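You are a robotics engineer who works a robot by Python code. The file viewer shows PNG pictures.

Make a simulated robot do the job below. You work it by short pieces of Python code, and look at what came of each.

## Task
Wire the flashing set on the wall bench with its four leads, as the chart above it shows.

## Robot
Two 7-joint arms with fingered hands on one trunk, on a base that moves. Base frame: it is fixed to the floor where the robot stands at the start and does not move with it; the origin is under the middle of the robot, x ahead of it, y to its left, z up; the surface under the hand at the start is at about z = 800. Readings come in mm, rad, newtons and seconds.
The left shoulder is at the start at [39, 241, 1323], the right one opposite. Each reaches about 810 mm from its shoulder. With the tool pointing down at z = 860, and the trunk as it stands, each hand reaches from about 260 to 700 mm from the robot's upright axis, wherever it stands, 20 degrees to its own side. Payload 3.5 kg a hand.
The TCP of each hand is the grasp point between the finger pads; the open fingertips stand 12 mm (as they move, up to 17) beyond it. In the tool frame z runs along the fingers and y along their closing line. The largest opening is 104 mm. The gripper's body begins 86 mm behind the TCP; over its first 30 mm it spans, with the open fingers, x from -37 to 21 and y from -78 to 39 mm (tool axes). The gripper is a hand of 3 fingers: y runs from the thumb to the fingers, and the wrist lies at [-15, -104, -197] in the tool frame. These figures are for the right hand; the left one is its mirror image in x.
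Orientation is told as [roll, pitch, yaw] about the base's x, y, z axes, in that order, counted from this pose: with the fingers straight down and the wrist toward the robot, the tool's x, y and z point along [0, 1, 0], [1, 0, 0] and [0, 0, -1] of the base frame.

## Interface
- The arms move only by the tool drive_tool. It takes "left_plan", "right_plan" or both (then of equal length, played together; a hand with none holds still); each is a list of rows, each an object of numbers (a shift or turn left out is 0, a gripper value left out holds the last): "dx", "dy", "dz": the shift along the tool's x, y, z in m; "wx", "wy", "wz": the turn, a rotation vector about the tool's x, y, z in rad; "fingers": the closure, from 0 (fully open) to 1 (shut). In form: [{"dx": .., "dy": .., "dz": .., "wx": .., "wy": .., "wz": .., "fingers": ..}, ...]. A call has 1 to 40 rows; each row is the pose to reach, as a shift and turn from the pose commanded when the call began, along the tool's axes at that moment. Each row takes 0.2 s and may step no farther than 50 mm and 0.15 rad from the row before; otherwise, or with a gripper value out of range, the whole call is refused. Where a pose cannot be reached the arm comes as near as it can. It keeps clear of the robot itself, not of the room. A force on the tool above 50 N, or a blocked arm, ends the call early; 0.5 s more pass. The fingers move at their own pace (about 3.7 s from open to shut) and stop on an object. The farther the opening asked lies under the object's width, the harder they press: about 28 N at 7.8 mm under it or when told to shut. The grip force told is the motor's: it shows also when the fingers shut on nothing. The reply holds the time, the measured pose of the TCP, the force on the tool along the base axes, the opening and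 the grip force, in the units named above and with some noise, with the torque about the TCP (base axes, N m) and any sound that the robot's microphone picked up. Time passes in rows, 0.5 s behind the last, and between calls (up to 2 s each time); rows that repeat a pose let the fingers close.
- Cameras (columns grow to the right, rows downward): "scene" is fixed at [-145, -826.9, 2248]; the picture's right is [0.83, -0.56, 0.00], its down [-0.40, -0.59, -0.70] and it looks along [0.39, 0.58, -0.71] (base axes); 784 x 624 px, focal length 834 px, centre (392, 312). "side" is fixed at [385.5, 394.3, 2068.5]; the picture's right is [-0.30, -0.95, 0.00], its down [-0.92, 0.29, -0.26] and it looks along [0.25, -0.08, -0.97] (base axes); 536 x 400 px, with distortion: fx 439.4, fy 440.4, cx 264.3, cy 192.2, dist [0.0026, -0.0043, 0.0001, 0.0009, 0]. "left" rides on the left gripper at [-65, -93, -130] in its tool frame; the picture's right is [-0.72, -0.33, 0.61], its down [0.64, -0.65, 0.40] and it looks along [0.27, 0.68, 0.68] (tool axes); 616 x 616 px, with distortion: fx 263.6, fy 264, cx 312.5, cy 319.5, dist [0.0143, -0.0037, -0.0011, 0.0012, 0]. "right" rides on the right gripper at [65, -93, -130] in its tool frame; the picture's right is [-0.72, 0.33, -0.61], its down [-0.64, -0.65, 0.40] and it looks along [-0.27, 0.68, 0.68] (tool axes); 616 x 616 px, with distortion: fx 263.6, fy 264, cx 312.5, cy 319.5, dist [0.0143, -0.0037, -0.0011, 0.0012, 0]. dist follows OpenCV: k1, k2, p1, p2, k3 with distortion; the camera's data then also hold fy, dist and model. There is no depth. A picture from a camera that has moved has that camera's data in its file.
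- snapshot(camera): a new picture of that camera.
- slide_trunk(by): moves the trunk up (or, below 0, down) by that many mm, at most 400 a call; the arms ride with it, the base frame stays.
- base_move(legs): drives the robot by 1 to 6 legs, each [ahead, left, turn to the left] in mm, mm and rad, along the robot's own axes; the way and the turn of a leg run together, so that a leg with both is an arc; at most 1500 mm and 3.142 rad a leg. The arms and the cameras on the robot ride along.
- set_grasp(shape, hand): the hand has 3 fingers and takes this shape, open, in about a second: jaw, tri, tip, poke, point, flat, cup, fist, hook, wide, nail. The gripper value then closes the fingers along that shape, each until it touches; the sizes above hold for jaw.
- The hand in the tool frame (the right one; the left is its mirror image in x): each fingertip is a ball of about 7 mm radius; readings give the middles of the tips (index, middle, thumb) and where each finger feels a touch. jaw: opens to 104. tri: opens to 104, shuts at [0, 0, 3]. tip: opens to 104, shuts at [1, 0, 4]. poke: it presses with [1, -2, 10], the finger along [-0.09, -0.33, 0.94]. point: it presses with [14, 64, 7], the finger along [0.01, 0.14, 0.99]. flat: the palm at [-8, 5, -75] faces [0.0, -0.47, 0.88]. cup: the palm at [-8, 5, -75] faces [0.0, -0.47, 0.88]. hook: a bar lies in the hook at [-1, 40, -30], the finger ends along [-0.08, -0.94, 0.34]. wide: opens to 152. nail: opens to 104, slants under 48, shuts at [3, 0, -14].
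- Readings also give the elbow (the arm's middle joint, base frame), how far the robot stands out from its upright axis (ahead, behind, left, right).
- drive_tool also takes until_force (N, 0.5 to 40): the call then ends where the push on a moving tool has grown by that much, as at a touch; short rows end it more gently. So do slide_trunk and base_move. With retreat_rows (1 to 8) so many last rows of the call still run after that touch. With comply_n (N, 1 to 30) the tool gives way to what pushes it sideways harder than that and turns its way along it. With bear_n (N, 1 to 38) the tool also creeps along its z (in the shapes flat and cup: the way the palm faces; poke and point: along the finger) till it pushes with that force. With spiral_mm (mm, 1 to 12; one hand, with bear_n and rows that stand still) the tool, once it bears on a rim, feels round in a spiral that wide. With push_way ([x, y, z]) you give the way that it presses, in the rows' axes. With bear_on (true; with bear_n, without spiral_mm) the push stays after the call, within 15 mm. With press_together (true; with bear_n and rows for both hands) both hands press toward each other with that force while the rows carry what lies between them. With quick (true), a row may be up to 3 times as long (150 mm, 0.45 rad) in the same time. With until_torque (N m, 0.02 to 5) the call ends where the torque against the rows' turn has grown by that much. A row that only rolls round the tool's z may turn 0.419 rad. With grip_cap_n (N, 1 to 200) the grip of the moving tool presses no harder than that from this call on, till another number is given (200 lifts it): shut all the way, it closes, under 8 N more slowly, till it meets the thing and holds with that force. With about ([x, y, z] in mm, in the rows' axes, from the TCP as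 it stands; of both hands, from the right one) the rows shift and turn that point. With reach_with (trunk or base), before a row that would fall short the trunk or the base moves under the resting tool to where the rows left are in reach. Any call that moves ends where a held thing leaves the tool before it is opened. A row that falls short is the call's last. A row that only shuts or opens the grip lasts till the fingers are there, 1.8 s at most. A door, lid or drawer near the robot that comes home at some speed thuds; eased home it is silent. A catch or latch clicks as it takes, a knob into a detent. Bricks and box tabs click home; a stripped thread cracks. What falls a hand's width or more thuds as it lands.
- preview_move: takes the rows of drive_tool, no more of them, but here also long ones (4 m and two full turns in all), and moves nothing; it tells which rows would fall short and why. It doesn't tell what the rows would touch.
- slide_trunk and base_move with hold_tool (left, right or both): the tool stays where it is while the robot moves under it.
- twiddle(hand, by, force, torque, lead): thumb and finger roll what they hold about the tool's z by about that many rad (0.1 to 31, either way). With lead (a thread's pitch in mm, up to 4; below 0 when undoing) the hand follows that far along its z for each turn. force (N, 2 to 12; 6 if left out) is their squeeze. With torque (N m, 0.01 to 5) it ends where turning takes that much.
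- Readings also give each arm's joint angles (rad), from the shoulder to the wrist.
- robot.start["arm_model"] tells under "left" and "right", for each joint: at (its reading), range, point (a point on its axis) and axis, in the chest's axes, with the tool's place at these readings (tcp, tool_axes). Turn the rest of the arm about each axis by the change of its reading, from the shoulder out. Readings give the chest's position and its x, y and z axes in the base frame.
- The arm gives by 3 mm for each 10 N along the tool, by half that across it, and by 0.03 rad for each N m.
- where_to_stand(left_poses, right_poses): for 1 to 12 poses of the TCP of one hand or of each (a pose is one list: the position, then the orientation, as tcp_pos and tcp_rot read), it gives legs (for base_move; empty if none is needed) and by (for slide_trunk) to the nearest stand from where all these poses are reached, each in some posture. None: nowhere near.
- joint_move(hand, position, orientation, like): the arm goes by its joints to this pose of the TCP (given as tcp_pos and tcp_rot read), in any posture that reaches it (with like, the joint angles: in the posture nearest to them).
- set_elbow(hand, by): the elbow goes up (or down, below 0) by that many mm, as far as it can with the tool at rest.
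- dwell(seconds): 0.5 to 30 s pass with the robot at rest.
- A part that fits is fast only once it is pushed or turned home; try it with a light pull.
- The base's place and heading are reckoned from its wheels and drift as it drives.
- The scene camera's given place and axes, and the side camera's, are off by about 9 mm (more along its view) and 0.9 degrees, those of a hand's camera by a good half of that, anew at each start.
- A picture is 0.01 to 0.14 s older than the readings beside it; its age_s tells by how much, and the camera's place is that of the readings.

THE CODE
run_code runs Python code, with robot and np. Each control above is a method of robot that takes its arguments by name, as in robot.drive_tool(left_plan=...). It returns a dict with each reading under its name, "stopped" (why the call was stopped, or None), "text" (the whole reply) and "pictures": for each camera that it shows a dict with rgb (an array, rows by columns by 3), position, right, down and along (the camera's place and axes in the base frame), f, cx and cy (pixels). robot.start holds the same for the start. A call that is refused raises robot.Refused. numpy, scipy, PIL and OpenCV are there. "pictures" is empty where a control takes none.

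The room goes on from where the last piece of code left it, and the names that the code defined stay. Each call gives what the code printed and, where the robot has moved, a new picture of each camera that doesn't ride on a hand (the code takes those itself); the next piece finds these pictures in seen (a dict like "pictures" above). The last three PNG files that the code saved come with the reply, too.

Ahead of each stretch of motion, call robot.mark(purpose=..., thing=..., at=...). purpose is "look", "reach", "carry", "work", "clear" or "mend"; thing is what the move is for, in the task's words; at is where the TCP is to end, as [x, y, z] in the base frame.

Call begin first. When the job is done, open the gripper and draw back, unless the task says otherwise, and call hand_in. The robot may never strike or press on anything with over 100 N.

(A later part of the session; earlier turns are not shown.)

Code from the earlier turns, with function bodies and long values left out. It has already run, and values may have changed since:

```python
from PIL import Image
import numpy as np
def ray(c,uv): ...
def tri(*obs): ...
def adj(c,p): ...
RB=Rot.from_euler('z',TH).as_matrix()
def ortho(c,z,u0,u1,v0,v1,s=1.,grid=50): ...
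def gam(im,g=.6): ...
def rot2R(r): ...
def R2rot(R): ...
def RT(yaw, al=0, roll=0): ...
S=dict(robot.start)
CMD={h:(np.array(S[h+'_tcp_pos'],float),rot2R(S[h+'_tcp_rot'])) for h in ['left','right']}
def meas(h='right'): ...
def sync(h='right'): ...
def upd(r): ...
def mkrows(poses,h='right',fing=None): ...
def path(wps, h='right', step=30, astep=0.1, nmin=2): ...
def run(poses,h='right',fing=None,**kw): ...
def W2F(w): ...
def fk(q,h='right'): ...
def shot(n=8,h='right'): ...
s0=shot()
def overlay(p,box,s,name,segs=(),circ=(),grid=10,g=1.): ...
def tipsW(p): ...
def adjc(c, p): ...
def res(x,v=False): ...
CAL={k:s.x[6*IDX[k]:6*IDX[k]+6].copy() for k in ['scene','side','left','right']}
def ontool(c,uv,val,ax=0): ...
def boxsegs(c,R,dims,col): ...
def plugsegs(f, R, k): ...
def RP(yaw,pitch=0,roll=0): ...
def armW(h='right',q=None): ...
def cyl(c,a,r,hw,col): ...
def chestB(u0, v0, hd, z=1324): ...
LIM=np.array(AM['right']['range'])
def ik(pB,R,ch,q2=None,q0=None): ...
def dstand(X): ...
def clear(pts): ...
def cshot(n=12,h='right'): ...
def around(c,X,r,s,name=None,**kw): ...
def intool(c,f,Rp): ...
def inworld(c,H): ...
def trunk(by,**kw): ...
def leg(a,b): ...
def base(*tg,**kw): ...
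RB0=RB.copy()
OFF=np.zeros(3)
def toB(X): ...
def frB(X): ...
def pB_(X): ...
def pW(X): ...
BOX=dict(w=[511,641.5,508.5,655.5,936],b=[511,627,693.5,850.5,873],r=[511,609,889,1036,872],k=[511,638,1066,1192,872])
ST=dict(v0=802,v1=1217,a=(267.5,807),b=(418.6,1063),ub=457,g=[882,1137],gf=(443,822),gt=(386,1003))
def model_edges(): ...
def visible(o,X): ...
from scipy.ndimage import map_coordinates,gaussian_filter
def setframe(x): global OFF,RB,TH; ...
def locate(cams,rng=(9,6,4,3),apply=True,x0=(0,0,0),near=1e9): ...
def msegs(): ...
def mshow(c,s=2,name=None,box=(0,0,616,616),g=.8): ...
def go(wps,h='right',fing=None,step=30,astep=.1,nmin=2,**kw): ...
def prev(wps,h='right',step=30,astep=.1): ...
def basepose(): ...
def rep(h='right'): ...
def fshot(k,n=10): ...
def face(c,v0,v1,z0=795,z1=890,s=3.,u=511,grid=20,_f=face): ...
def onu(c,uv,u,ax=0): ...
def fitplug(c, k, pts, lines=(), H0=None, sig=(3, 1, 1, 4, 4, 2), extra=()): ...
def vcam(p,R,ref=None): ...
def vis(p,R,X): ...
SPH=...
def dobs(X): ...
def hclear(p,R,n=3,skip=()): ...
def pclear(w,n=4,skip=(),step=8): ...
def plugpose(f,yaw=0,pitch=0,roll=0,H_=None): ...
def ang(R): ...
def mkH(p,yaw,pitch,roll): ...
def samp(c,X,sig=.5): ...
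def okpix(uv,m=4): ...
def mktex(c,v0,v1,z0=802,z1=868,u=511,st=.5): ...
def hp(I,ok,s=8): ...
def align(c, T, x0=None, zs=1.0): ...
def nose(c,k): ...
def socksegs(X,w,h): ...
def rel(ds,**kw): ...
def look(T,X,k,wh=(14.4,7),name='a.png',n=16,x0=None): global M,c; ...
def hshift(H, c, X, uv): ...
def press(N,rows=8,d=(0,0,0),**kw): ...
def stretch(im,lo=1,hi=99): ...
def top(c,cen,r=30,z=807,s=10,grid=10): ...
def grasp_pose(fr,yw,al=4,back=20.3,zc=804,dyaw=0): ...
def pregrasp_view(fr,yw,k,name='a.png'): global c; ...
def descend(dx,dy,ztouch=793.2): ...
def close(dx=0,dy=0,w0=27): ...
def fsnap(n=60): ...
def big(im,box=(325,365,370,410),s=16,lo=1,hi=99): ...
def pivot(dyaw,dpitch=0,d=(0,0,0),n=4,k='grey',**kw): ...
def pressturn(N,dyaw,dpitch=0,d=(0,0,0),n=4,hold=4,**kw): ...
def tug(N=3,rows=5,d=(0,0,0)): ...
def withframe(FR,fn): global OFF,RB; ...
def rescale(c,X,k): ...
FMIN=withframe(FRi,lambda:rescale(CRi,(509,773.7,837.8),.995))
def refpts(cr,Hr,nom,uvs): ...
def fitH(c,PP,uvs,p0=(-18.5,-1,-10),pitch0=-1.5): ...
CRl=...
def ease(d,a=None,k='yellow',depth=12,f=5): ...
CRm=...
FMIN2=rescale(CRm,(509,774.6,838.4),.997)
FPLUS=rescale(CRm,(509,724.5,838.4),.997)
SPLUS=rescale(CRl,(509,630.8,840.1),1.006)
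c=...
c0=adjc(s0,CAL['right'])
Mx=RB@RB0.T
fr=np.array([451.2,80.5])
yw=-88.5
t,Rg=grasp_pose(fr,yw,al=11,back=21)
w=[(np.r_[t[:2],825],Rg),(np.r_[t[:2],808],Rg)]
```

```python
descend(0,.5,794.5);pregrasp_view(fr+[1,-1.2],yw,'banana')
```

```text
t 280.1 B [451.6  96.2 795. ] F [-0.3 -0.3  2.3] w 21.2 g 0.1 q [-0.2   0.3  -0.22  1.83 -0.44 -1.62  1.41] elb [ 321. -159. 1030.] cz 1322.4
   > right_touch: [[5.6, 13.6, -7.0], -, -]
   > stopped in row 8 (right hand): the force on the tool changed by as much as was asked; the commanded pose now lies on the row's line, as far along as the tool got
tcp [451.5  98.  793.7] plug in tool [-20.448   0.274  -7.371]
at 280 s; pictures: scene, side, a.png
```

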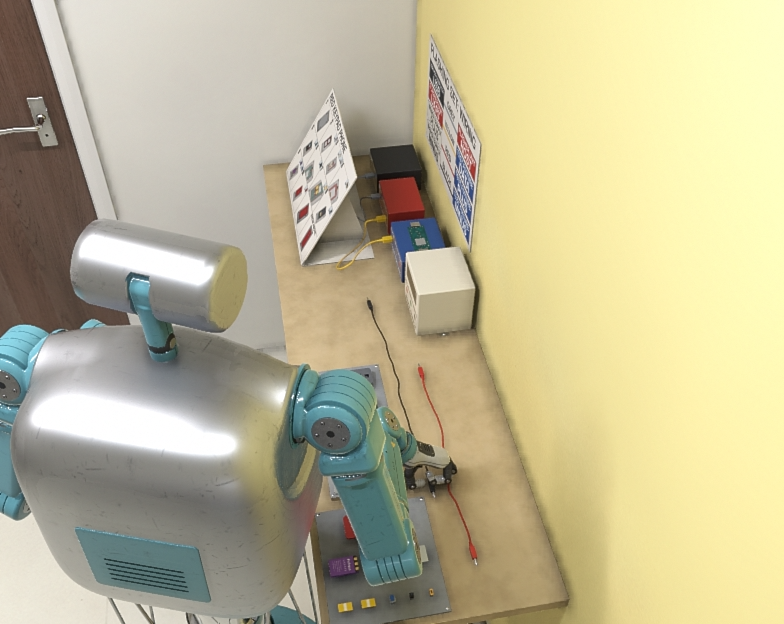

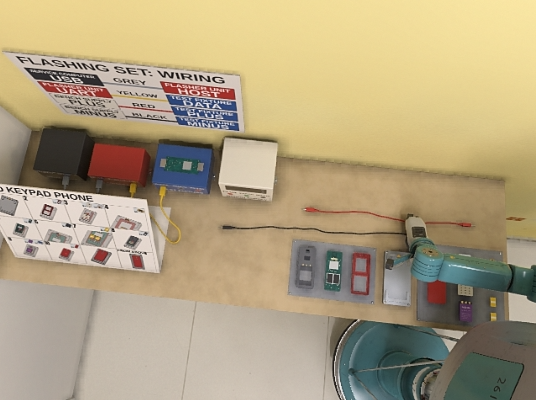

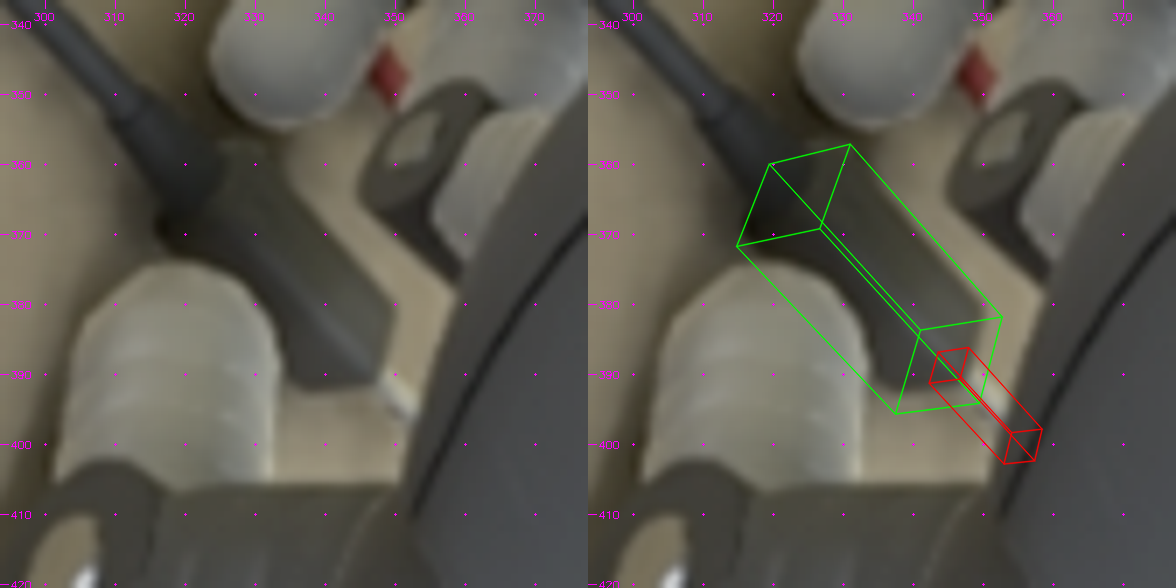

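```python
import inspect
cB=c
mshow(c,4,'a.png') if False else None
```

```text
at 280 s; pictures: none, as the robot has not moved
```

```python
cB=c;HB=mkH((-18.7,.7,-7.5),0,7,0)
close(0,0.7)
robot.mark(purpose='carry',thing='black lead, first plug, to the fixture MINUS',at=pW(np.array([490,774,830.])).round().tolist())
pB=pB_(CMD['right'][0]); go([(pB+[0,1,12],Rg),(pB+[0,8,45],Rg)],step=8,grip_cap_n=12); sync()
c=cshot(12)
Image.fromarray(np.hstack([overlay(x,(290,330,380,420),7,None,(),g=.6) for x in (cB,c)])).save('a.png')
print(S['text'])
```

```text
t 282.4 B [452.7  96.8 795.1] F [0.8 0.6 4.3] w 7.1 g 4.9 q [-0.19  0.3  -0.22  1.83 -0.44 -1.62  1.41] elb [ 320. -158. 1031.] cz 1322.5
   > meanF B [0.7 0.1 3. ]
   > right_touch: [[4.0, 8.3, -10.3], -, [2.0, -5.9, -14.2]]
t 284.3 B [452.4 104.5 838.4] F [-0.  -0.9  0.7] w 5.5 g 5.3 q [-0.17  0.31 -0.2   1.97 -0.42 -1.76  1.32] elb [ 327. -154. 1037.] cz 1322.4
   > right_touch: [[2.2, 3.4, -12.4], -, [1.9, -6.6, -13.7]]
time: 284.3
left_tcp_pos: [66.2, 358.7, 961.1]
left_tcp_rot: [0.0, -0.001, 0.79]
left_contact_force: [0.3, -0.2, 1.2]
left_ft_torque: [-0.01, 0.0, 0.01]
left_width: 103.3
left_gripper_force: 0.0
left_shape: jaw
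left_fingertips: [[-6.0, 57.4, 2.6], [11.4, 57.8, 3.9], [0.1, -59.6, 1.5]]
left_joint angles: [-0.178, 0.318, -0.138, 2.442, 0.093, -1.527, 0.33]
left_elbow: [-245.6, 192.1, 1035.5]
right_tcp_pos: [446.2, -88.9, 838.4]
right_tcp_rot: [-0.193, 0.004, -0.398]
right_contact_force: [-0.4, -0.8, 0.7]
right_ft_torque: [-0.03, -0.02, -0.02]
right_width: 5.5
right_gripper_force: 5.3
right_shape: nail
right_fingertips: [[3.9, 8.8, -13.2], [-8.3, -2.4, -59.3], [2.4, -11.5, -15.0]]
right_touch: [[2.2, 3.4, -12.4], -, [1.9, -6.6, -13.7]]
right_joint angles: [-0.173, 0.309, -0.197, 1.974, -0.415, -1.759, 1.318]
right_elbow: [225.3, -273.2, 1037.0]
right joints allow a turn about the tool's z of: [0.873, -4.887]
trunk travel left (down, up): [-416.0, 338.0]
robot x, y, heading: [-9.0, -40.6, 0.793]
stands out: [416.0, 240.0, 391.0, 404.0]
chest position: [2.4, -31.4, 1322.4]
chest axes: [[0.7023, 0.7098, -0.0537], [-0.7109, 0.7033, 0.0], [0.0378, 0.0382, 0.9986]]
at 284 s; pictures: scene, side, a.png
```

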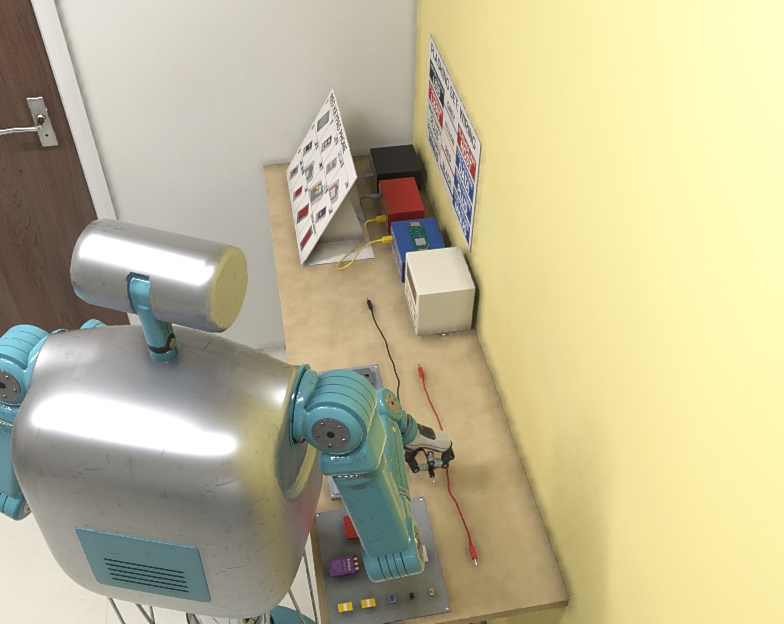

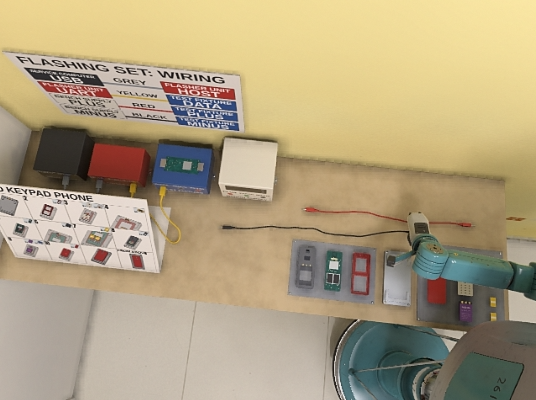

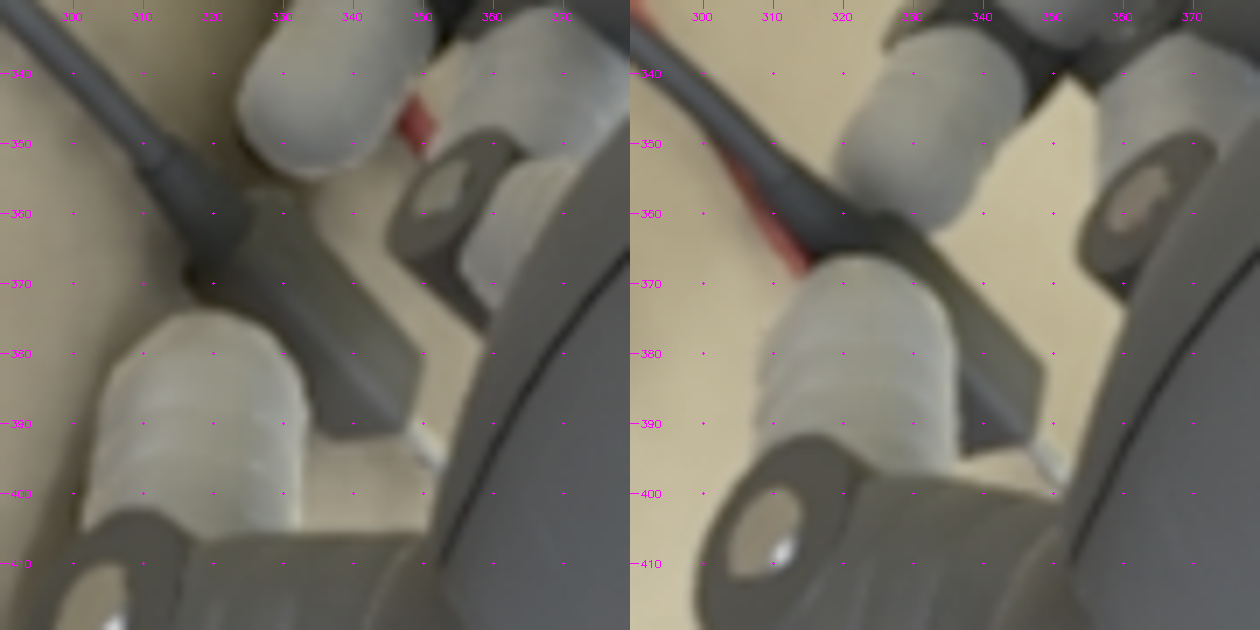

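```python
w=[((452,160,950),RT(5,-5)),((452,270,1110),RT(12,-32)),((450,340,1220),RT(16,-46)),((450,370,1300),RT(18,-55))]
print(prev(w),pclear(w))
ch=chestB(*basepose());q=None
for p,R in w:
    q,e,pts=ik(p,R,ch,None,q);print(np.round(q,2),round(e,1))
print(LIM.round(2).tolist())
```

```text
True [(53, ('iDIP', 'table')), (55, ('nose', 'table')), (57, ('tIP', 'table')), (64, ('mPIP', 'table'))]
[-0.12  0.33 -0.11  2.31 -0.31 -1.84  1.25] 0.0
[ 0.26  0.28  0.02  2.44 -0.04 -1.88  1.2 ] 0.0
[ 0.61  0.21  0.05  2.32  0.07 -1.9   1.21] 0.0
[ 0.82  0.18  0.07  2.22  0.13 -1.9   1.23] 0.0
[[-1.15, 2.97], [-0.4, 2.57], [-2.57, 2.57], [0.03, 2.51], [-2.86, 2.86], [-2.01, 2.01], [-3.0, 3.0]]
at 284 s; pictures: scene, side
```

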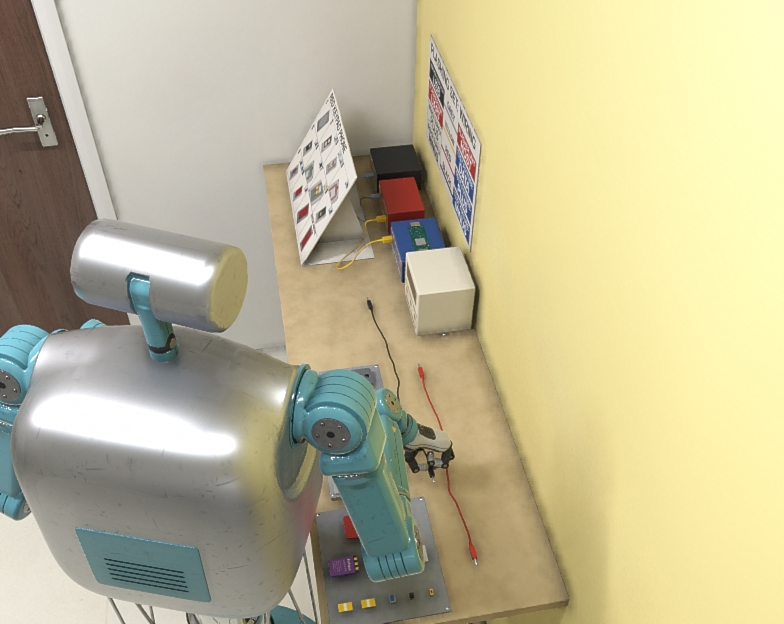

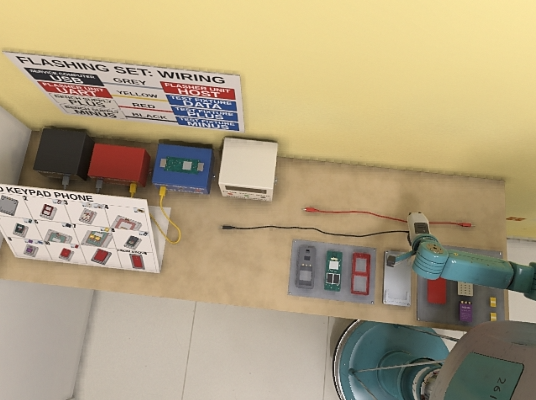

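```python
go(w,step=22,astep=.06); sync()
c2=cshot(12)
Image.fromarray(np.hstack([overlay(x,(290,330,380,420),7,None,(),g=.6) for x in (c,c2)])).save('a.png')
Image.fromarray(c2['rgb'].astype(np.uint8)).save('b.png')
```

```text
t 290.1 B [ 451.4  370.8 1298.9] F [ 0.1  0.3 -0.2] w 5.5 g 5.6 q [ 0.83  0.21  0.04  2.2   0.16 -1.88  1.27] elb [ 392.  102. 1131.] cz 1322.8
   > right_touch: [[2.0, 3.5, -11.5], -, [2.1, -6.7, -14.2]]
at 291 s; pictures: scene, side, a.png, b.png
```

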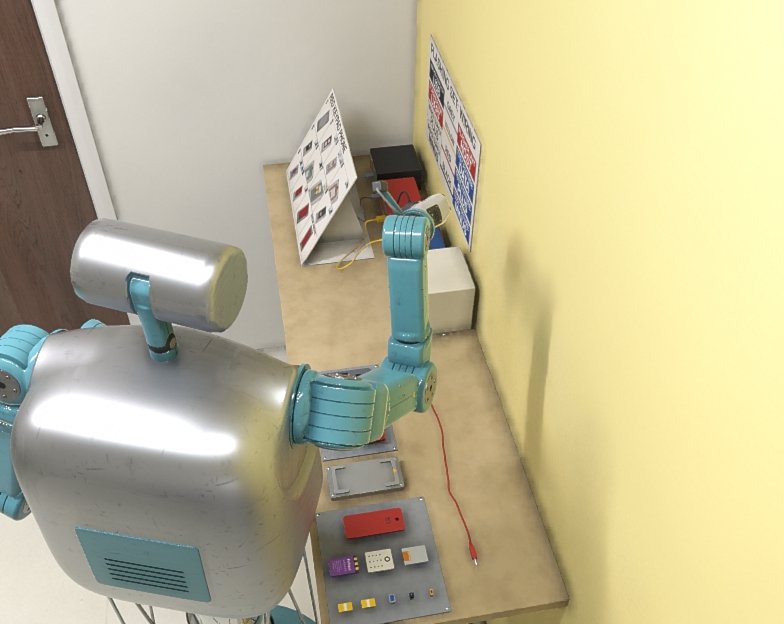

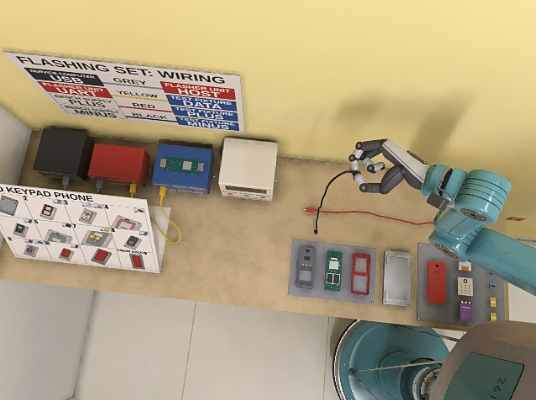

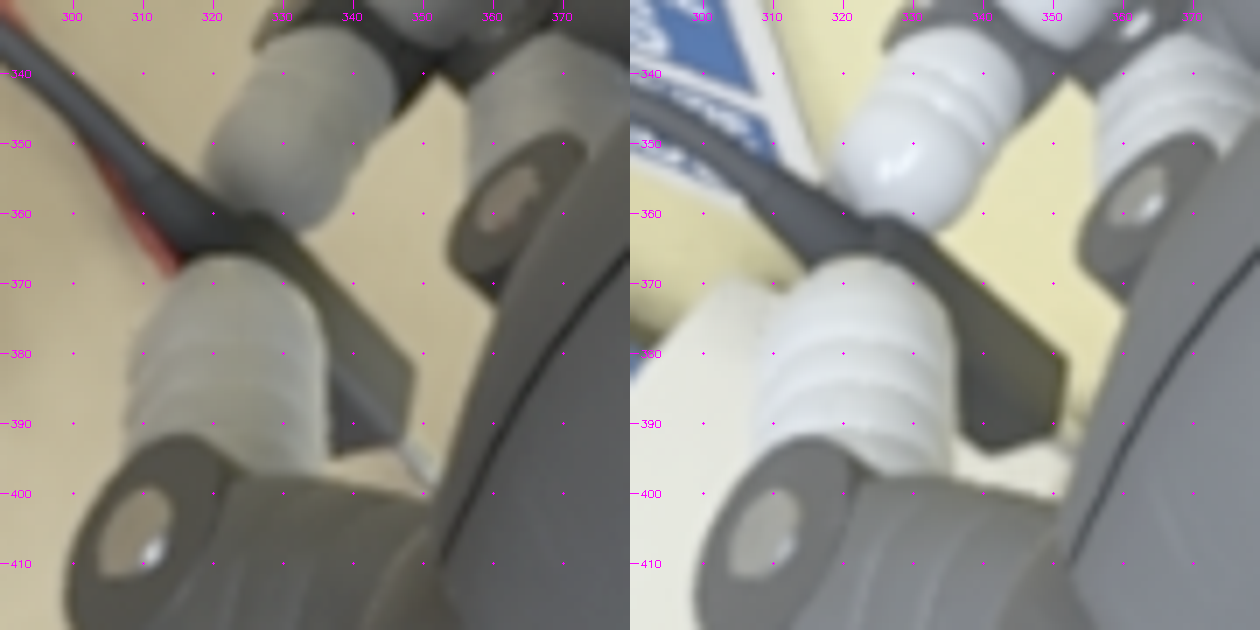

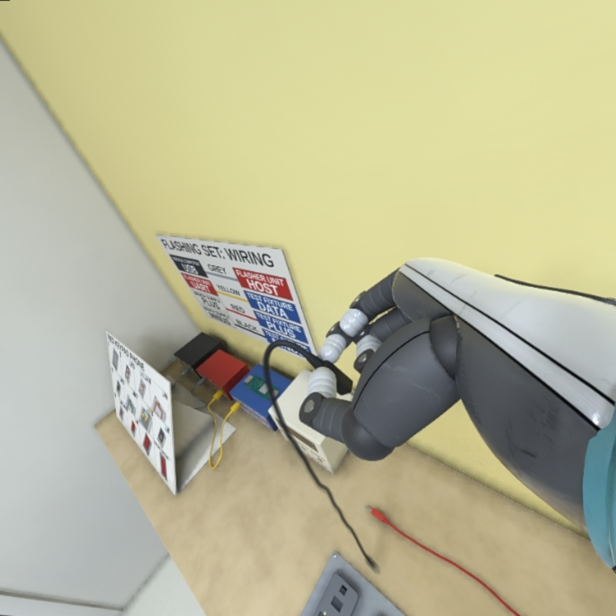

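```python
sd=fshot('side');c2=cshot(8)
Image.fromarray(np.hstack([overlay(sd,(290,200,340,250),12,None,(),g=.8),overlay(c2,(345,535,395,585),12,None,(),g=.8)])).save('a.png')
```

```text
at 294 s; pictures: a.png
```

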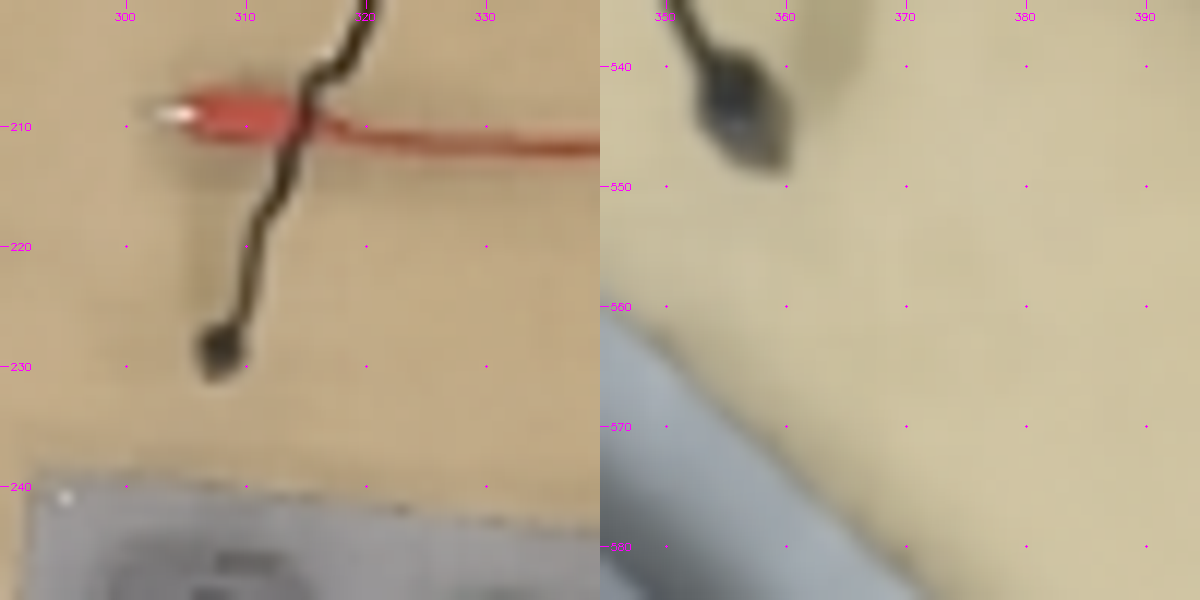

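```python
def tri(rs):
    A=sum(np.eye(3)-np.outer(d,d) for o,d in rs);b=sum((np.eye(3)-np.outer(d,d))@o for o,d in rs);return np.linalg.solve(A,b)
def rr(c,uv):
    d=ray(c,uv);return c['position'],d/np.linalg.norm(d)
ims=[]
for i in range(6):
    a=fshot('side',1);b=cshot(1)
    ims.append(np.vstack([overlay(a,(285,205,335,255),5,None,(),g=.8),overlay(b,(320,505,403,588),3,None,(),g=.8)[:249,:249].repeat(1,0)[np.r_[0:249,248]][:,np.r_[0:249,248]]]))
    A=a['rgb'][222:238,285:335].astype(float).sum(2);B=b['rgb'][520:585,335:400].astype(float).sum(2)
    ia=np.unravel_index(gaussian_filter(A,1.5).argmin(),A.shape);ib=np.unravel_index(gaussian_filter(B,2.5).argmin(),B.shape)
    ua=(ia[1]+285,ia[0]+222);ub=(ib[1]+335,ib[0]+520)
    print(ua,ub,pB_(tri([rr(a,ua),rr(b,ub)])).round(),onu(a,ua,840,2).round(),onu(b,ub,840,2).round())
Image.fromarray(np.hstack(ims)).save('a.png')
```

```text
(np.int64(307), np.int64(228)) (np.int64(356), np.int64(542)) [431. 400. 845.] [432. 400. 840.] [431. 401. 840.]
(np.int64(307), np.int64(228)) (np.int64(356), np.int64(542)) [431. 400. 845.] [432. 400. 840.] [431. 401. 840.]
(np.int64(307), np.int64(228)) (np.int64(356), np.int64(542)) [431. 400. 845.] [432. 400. 840.] [431. 401. 840.]
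(np.int64(307), np.int64(228)) (np.int64(356), np.int64(542)) [431. 400. 845.] [432. 400. 840.] [431. 401. 840.]
(np.int64(307), np.int64(228)) (np.int64(356), np.int64(542)) [431. 400. 845.] [432. 400. 840.] [431. 401. 840.]
(np.int64(307), np.int64(228)) (np.int64(356), np.int64(542)) [431. 400. 845.] [432. 400. 840.] [431. 401. 840.]
at 294 s; pictures: a.png
```

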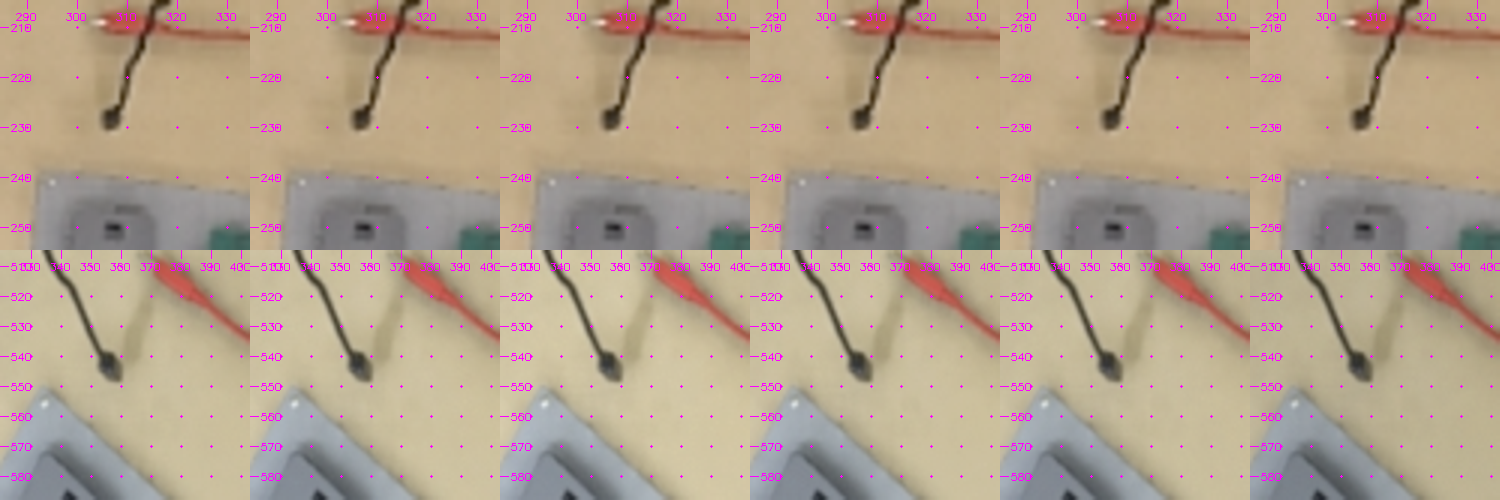

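```python
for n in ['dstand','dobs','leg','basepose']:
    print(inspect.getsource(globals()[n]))
print(SPH)
for k in ('STAND','ST','TRI'):
    if k in globals(): print(k,np.round(globals()[k]))
for p,R in [((447,768,1170),RT(25,-45)),((455,750,1170),RT(25,-45)),((455,750,1050),RT(55,-15)),((460,755,950),RT(80,8)),((470,774,835),RT(90,14))]:
    ch=chestB(25,300,70);q,e,pts=ik(p,R,ch);print(hclear(p,R,4),np.round(q,2),round(e,1),clear(pts))
for p,R in [((431,440,795),RT(0,14)),((490,535,830),RT(90,14)),((492,774,830),RT(90,14))]:
    q,e,pts=ik(p,R,ch);print(hclear(p,R,4),np.round(q,2),round(e,1),clear(pts))
```

```text
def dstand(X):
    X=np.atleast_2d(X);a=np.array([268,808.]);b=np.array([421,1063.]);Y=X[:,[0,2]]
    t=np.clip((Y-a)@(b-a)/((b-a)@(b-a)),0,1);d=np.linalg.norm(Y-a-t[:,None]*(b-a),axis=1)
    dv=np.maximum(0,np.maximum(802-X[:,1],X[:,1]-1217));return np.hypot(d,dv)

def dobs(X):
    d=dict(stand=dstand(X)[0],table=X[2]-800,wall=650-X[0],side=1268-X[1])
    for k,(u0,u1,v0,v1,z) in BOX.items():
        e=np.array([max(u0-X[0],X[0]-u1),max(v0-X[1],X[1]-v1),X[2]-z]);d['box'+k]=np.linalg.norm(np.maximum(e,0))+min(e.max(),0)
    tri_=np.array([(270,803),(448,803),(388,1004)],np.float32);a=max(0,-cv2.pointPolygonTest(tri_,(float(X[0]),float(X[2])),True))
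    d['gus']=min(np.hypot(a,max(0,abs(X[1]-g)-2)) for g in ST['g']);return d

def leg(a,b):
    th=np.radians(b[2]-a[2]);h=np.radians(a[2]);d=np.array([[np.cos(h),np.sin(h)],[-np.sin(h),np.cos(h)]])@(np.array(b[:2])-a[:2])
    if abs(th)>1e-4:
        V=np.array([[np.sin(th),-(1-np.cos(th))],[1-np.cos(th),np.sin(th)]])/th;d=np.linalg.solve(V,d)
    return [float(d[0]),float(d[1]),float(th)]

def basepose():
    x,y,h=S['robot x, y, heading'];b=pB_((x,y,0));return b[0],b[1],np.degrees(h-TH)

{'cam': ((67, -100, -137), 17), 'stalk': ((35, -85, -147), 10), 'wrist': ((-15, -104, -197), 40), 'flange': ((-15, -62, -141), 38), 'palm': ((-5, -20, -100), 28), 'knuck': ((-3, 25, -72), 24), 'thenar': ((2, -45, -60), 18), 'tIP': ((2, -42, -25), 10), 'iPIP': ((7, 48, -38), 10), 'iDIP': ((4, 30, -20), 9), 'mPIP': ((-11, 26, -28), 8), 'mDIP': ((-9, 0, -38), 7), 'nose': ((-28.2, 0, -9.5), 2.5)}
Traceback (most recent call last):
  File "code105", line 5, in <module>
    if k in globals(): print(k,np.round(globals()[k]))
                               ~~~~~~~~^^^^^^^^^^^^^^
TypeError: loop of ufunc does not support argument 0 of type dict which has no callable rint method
at 294 s; pictures: none, as the robot has not moved
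```

```python
print(ST,BOX)
for p,R in [((447,768,1170),RT(25,-45)),((455,750,1170),RT(25,-45)),((455,750,1050),RT(55,-15)),((460,755,950),RT(80,8)),((470,774,835),RT(90,14))]:
    ch=chestB(25,300,70);q,e,pts=ik(p,R,ch);print(hclear(p,R,4),np.round(q,2),round(e,1),clear(pts))
for p,R in [((431,440,795),RT(0,14)),((490,535,830),RT(90,14)),((492,774,830),RT(90,14))]:
    q,e,pts=ik(p,R,ch);print(hclear(p,R,4),np.round(q,2),round(e,1),clear(pts))
```

```text
{'v0': 802, 'v1': 1217, 'a': (267.5, 807), 'b': (418.6, 1063), 'ub': 457, 'g': [885.5, 1133.5], 'gf': (446, 815), 'gt': (388, 1004)} {'w': [509.5, 641.5, 508.5, 655.5, 936], 'b': [509.5, 627, 693.5, 850.5, 874], 'r': [509.5, 609, 889, 1036, 873.5], 'k': [509.5, 638, 1066, 1192, 873.5]}
[(114, 'nose', 'stand'), (131, 'iDIP', 'stand'), (133, 'tIP', 'stand'), (134, 'knuck', 'wall')] [ 0.62  0.21 -0.06  1.97  0.14 -1.56  1.18] 0.0 (279, 350)
[(126, 'knuck', 'wall'), (127, 'nose', 'stand'), (132, 'iPIP', 'wall'), (140, 'iDIP', 'stand')] [ 0.58  0.23 -0.01  2.03  0.17 -1.58  1.16] 0.0 (291, 360)
[(51, 'iDIP', 'stand'), (60, 'iPIP', 'stand'), (68, 'mPIP', 'stand'), (73, 'knuck', 'stand')] [ 0.62  0.36 -0.2   1.7   0.37 -1.5   0.6 ] 0.0 (210, 369)
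[(33, 'knuck', 'stand'), (44, 'palm', 'stand'), (60, 'iPIP', 'stand'), (73, 'iDIP', 'stand')] [ 0.62  0.42 -0.47  1.48  0.34 -1.22  0.19] 0.0 (132, 375)
[(12, 'nose', 'boxb'), (28, 'mPIP', 'boxb'), (33, 'mDIP', 'boxb'), (37, 'tIP', 'boxb')] [ 0.66  0.32 -0.6   0.99  0.35 -0.76 -0.04] 0.0 (98, 354)
[(4, 'iDIP', 'table'), (9, 'nose', 'table'), (9, 'tIP', 'table'), (17, 'mPIP', 'table')] [-0.11  0.39 -0.42  1.81 -0.35 -1.78  1.57] 0.0 (294, 547)
[(-8, 'nose', 'boxw'), (8, 'mPIP', 'boxw'), (10, 'knuck', 'boxw'), (11, 'palm', 'boxw')] [ 0.02  1.02 -0.65  1.84  0.2  -0.67  0.56] 0.0 (337, 559)
[(-10, 'nose', 'boxb'), (6, 'mPIP', 'boxb'), (11, 'mDIP', 'boxb'), (15, 'tIP', 'boxb')] [ 0.68  0.32 -0.56  0.9   0.41 -0.71 -0.14] 0.0 (104, 348)
at 294 s; pictures: none, as the robot has not moved
```

```python
w2=[((448,425,1300),RT(19,-55)),((436,470,1235),RT(22,-51)),((422,520,1150),RT(30,-38)),((415,560,1050),RT(42,-18))]
print(prev(w2),pclear(w2))
q=None
for v0 in (-38,60,160,240,300,330):
    q,e,pts=ik(*w2[-1],chestB(22,v0,70),None,q);print(v0,np.round(q,2),round(e,1),pts[3].round())
```

```text
True [(132, ('knuck', 'wall')), (134, ('nose', 'boxw')), (135, ('iPIP', 'wall')), (143, ('iDIP', 'boxw'))]
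-38 [ 1.02  0.03 -0.31  0.96  0.05 -1.21  0.85] 0.0 [ 352.  163. 1174.]
60 [ 0.7   0.17 -0.27  1.58  0.09 -1.5   0.84] 0.0 [ 371.  188. 1101.]
160 [ 0.43  0.28 -0.17  2.03  0.15 -1.66  0.84] 0.0 [ 382.  212. 1063.]
240 [ 0.2   0.35 -0.04  2.31  0.22 -1.73  0.83] 0.0 [ 382.  225. 1047.]
300 [ 1.58  1.38 -1.94  2.46  0.54 -1.15  1.95] 7.9 [ 563.  231. 1309.]
330 [ 2.13  1.45 -2.52  2.46  0.58 -1.01  1.91] 25.4 [ 560.  237. 1329.]
at 294 s; pictures: scene, side
```

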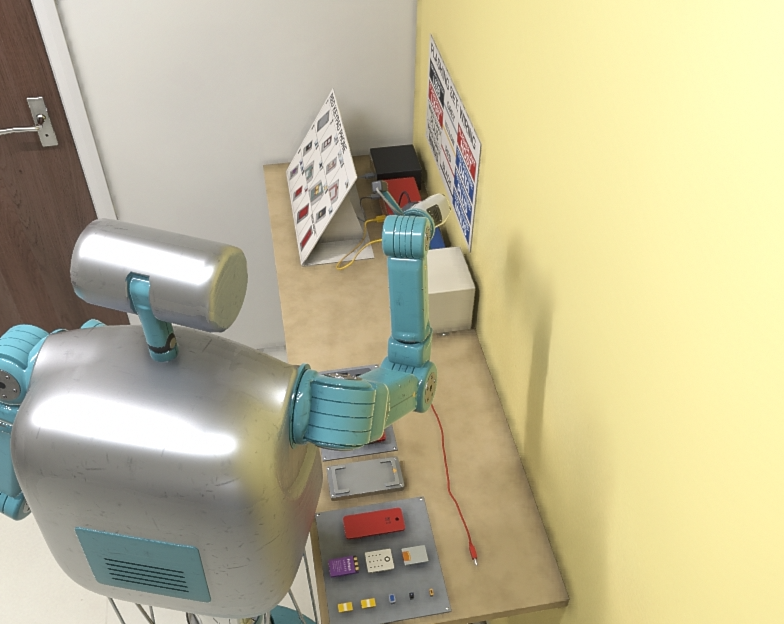

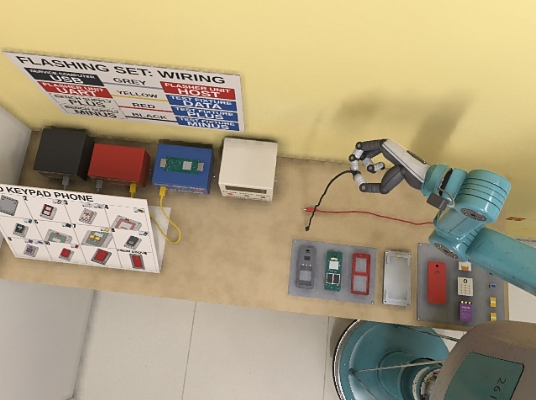

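```python
go(w2,step=18,astep=.06,fing=1.0,grip_cap_n=12); sync()
c3=cshot(12)
Image.fromarray(np.hstack([overlay(x,(290,330,380,420),7,None,(),g=.6) for x in (c2,c3)])).save('a.png')
Image.fromarray(c3['rgb'].astype(np.uint8)).save('b.png')
```

```text
t 298.9 B [ 412.8  560.2 1050.1] F [ 0.  -0.3  0.3] w 5.5 g 5.0 q [ 1.1   0.12 -0.56  0.9   0.24 -1.17  0.96] elb [ 371.  158. 1192.] cz 1322.6
   > right_touch: [[2.0, 2.8, -12.3], -, [3.4, -7.4, -14.0]]
at 299 s; pictures: scene, side, a.png, b.png
```

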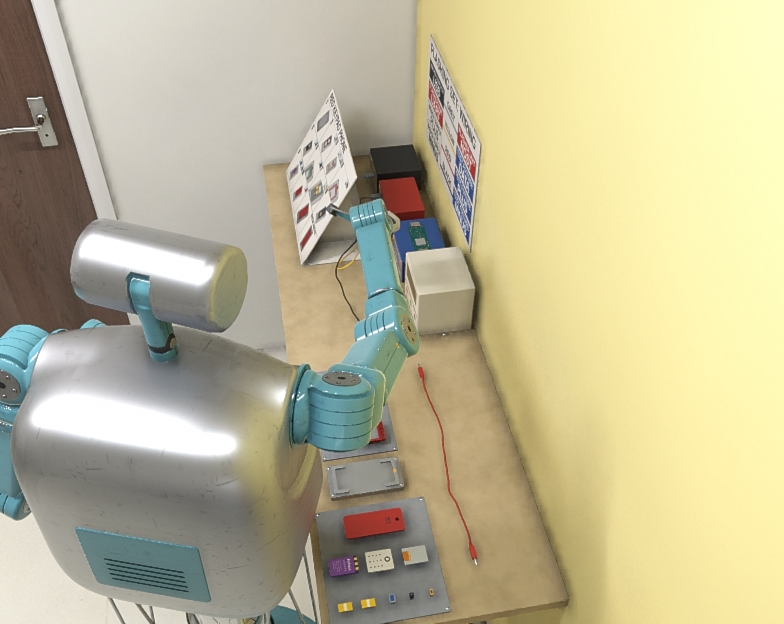

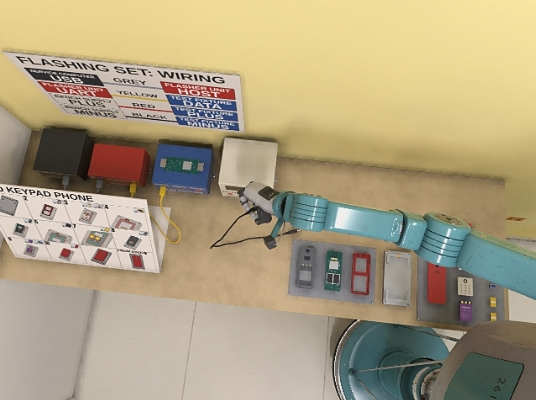

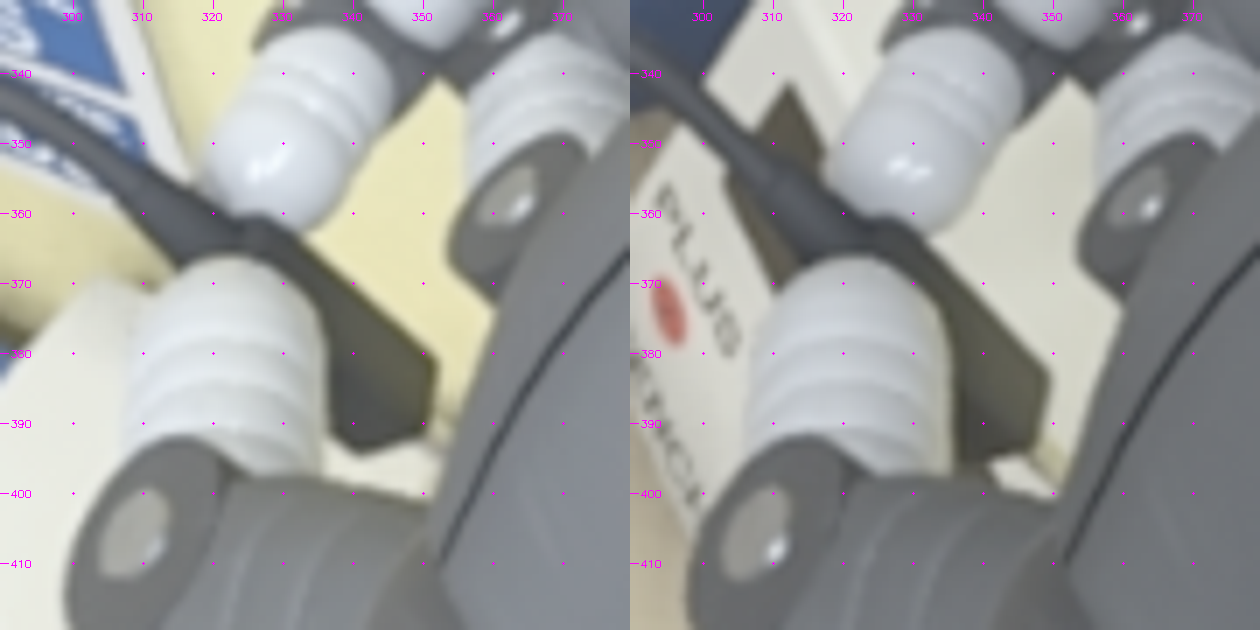

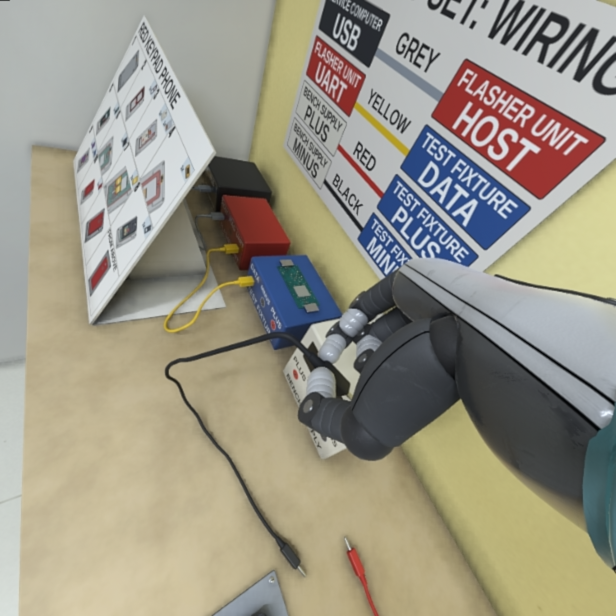

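```python
base((21,85,69.7))
base((25,335,70),hold_tool='right')
c3=cshot(12);locate([('right',c3)],rng=(16,12,8,6,4,3));print(basepose())
mshow(c3,2,'b.png');
```

```text
t 300.4 B [ 416.8  682.4 1050. ] F [-0.6  0.7 -0.5] w 5.5 g 5.5 q [ 1.1   0.12 -0.56  0.9   0.24 -1.17  0.96] elb [ 375.  281. 1189.] cz 1322.3
   > right_touch: [[2.1, 3.2, -12.1], -, [2.9, -7.0, -14.0]]
   base [22.7 81.2 69.6] left B [-83. 477. 961.] out [751.0, 240.0, 392.0, 332.0]
t 306.2 B [ 419.9  686.6 1050.9] F [-0.4 -0.2 -0.7] w 5.5 g 5.2 q [ 0.36  0.63 -0.3   2.22  0.36 -1.63  1.15] elb [ 463.  327. 1094.] cz 1321.7
   > right_touch: [[1.9, 3.0, -11.5], -, [2.5, -6.5, -13.4]]
   base [ 26.8 337.2  70.3] left B [-81. 734. 962.] out [510.0, 240.0, 392.0, 484.0]
locate du,dv,deg [-3.2  2.3] 0.2 n 491 med 0.51
(np.float64(28.45960603980228), np.float64(336.54423994348883), np.float64(70.05874503764626))
at 306 s; pictures: scene, side, b.png
```

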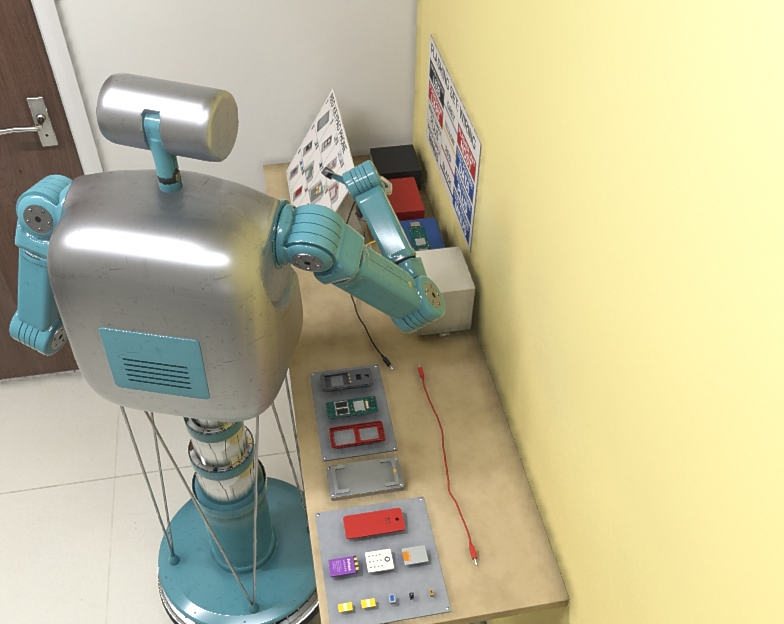

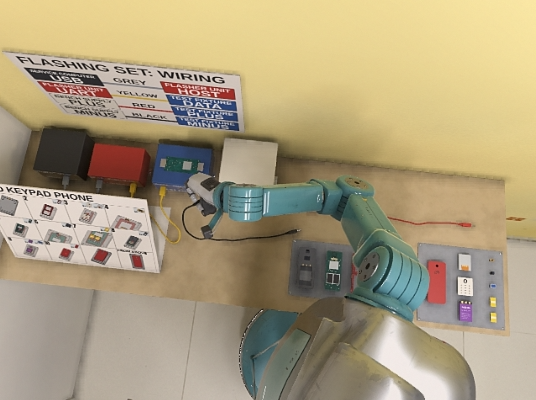

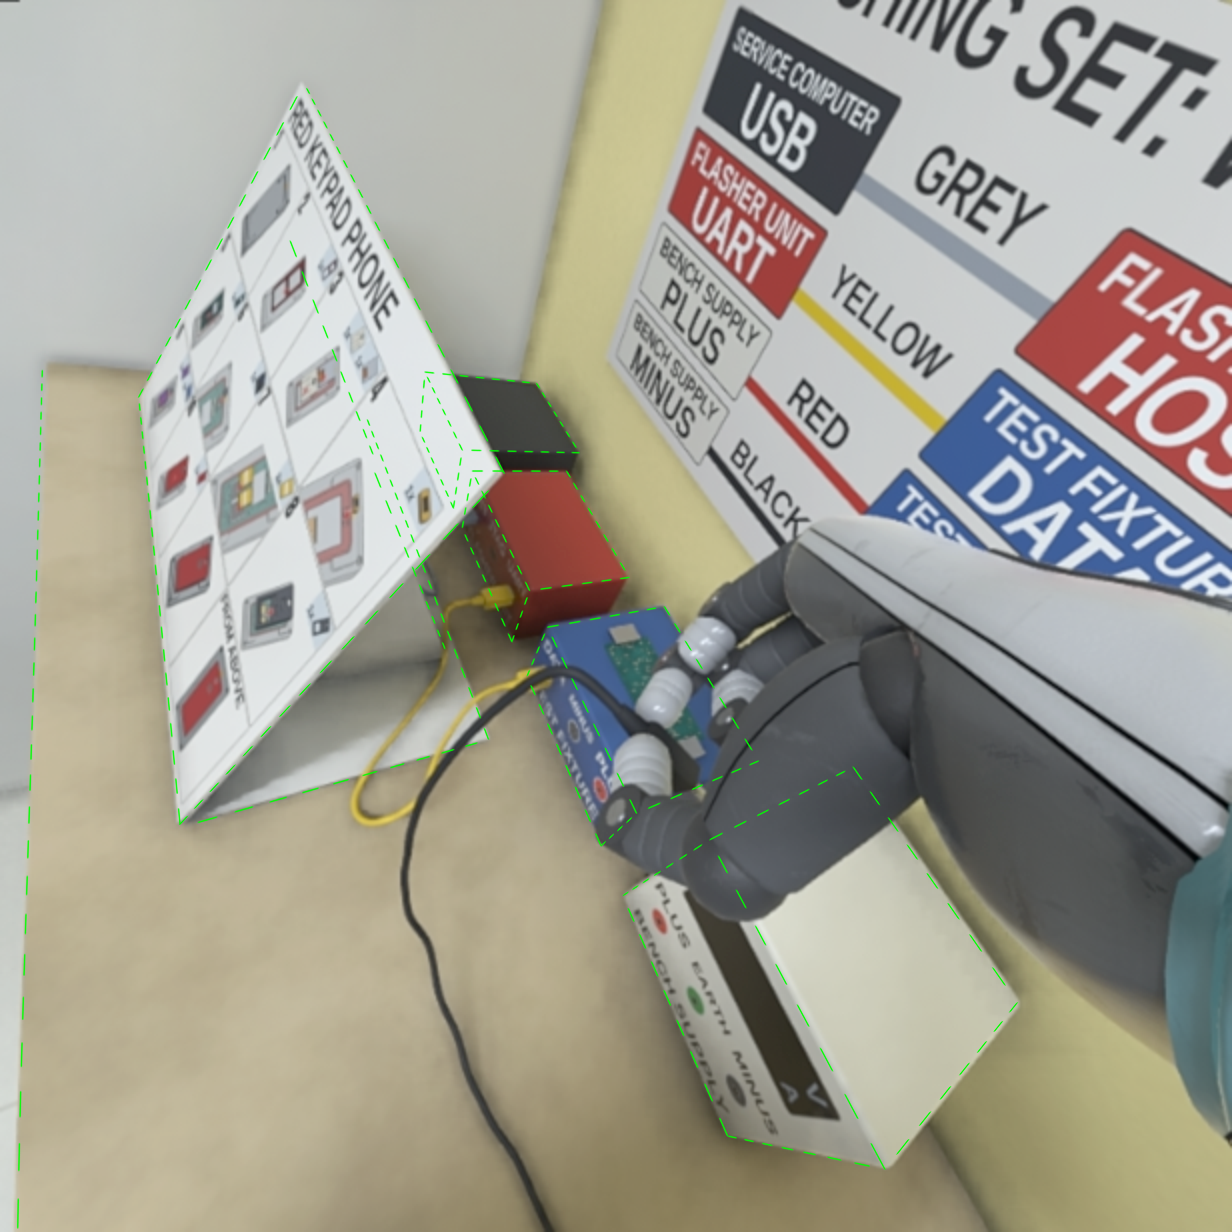

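```python
sync()
H=mkH((-18.7,-1.2,-7.5),0,7,0)
print(FMIN2,FMIN,FPLUS,SPLUS)
p,R=plugpose(FMIN2-[13+8,0,0]);print(p)
w=[((428,715,965),RT(66,-2)),((452,758,880),RT(85,9)),(p+[-6,-2,10],R),(p,R)]
print(prev(w),pclear(w,6))
```

```text
[508.559 774.309 838.888] [508.448 773.656 838.63 ] [508.559 724.36  838.888] [510.092 630.861 839.092]
[470.634 775.509 827.957]
True [(10, ('nose', 'boxb')), (25, ('mPIP', 'boxb')), (30, ('mDIP', 'boxb')), (32, ('knuck', 'boxb')), (36, ('tIP', 'boxb')), (36, ('thenar', 'boxb'))]
at 306 s; pictures: scene, side
```

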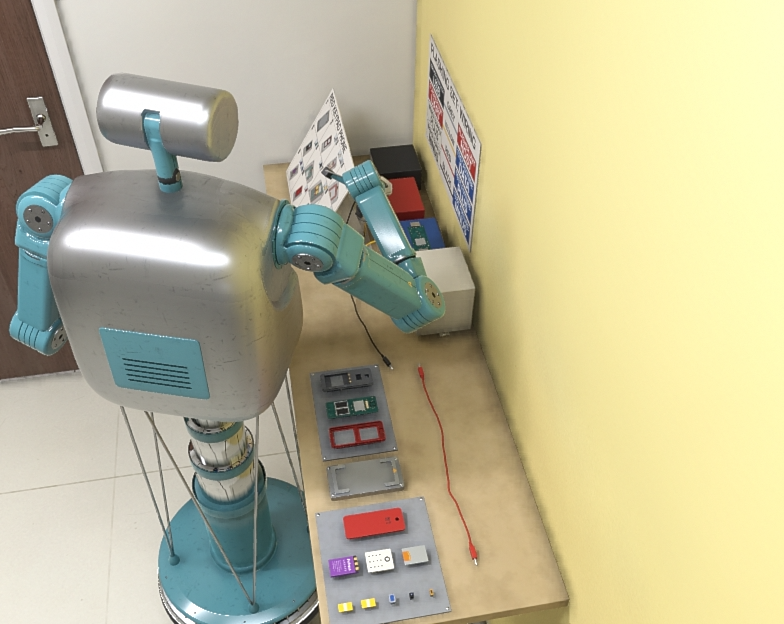

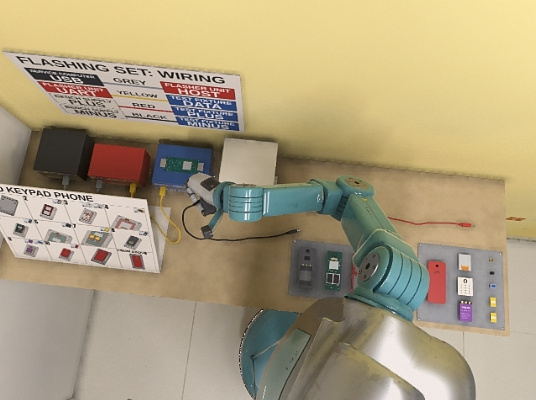

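```python
go(w,step=16,astep=.06,grip_cap_n=22)
c=cshot(16)
Image.fromarray(np.hstack([overlay(x,(290,330,380,420),7,None,(),g=.6) for x in (cB,c)])).save('a.png')
mshow(c,2,'b.png');print(S['right_fingertips'])
```

```text
t 310.8 B [469.2 775.  827.4] F [-0.3 -0.1 -1. ] w 5.1 g 10.1 q [ 0.62  0.49 -0.77  1.17  0.47 -0.74  0.12] elb [ 441.  401. 1100.] cz 1321.7
   > right_touch: [[1.2, 3.3, -9.9], -, [1.6, -7.6, -12.8]]
[[4.0, 7.6, -13.8], [-8.9, -2.5, -58.6], [3.2, -13.1, -14.4]]
at 311 s; pictures: scene, side, a.png, b.png
```

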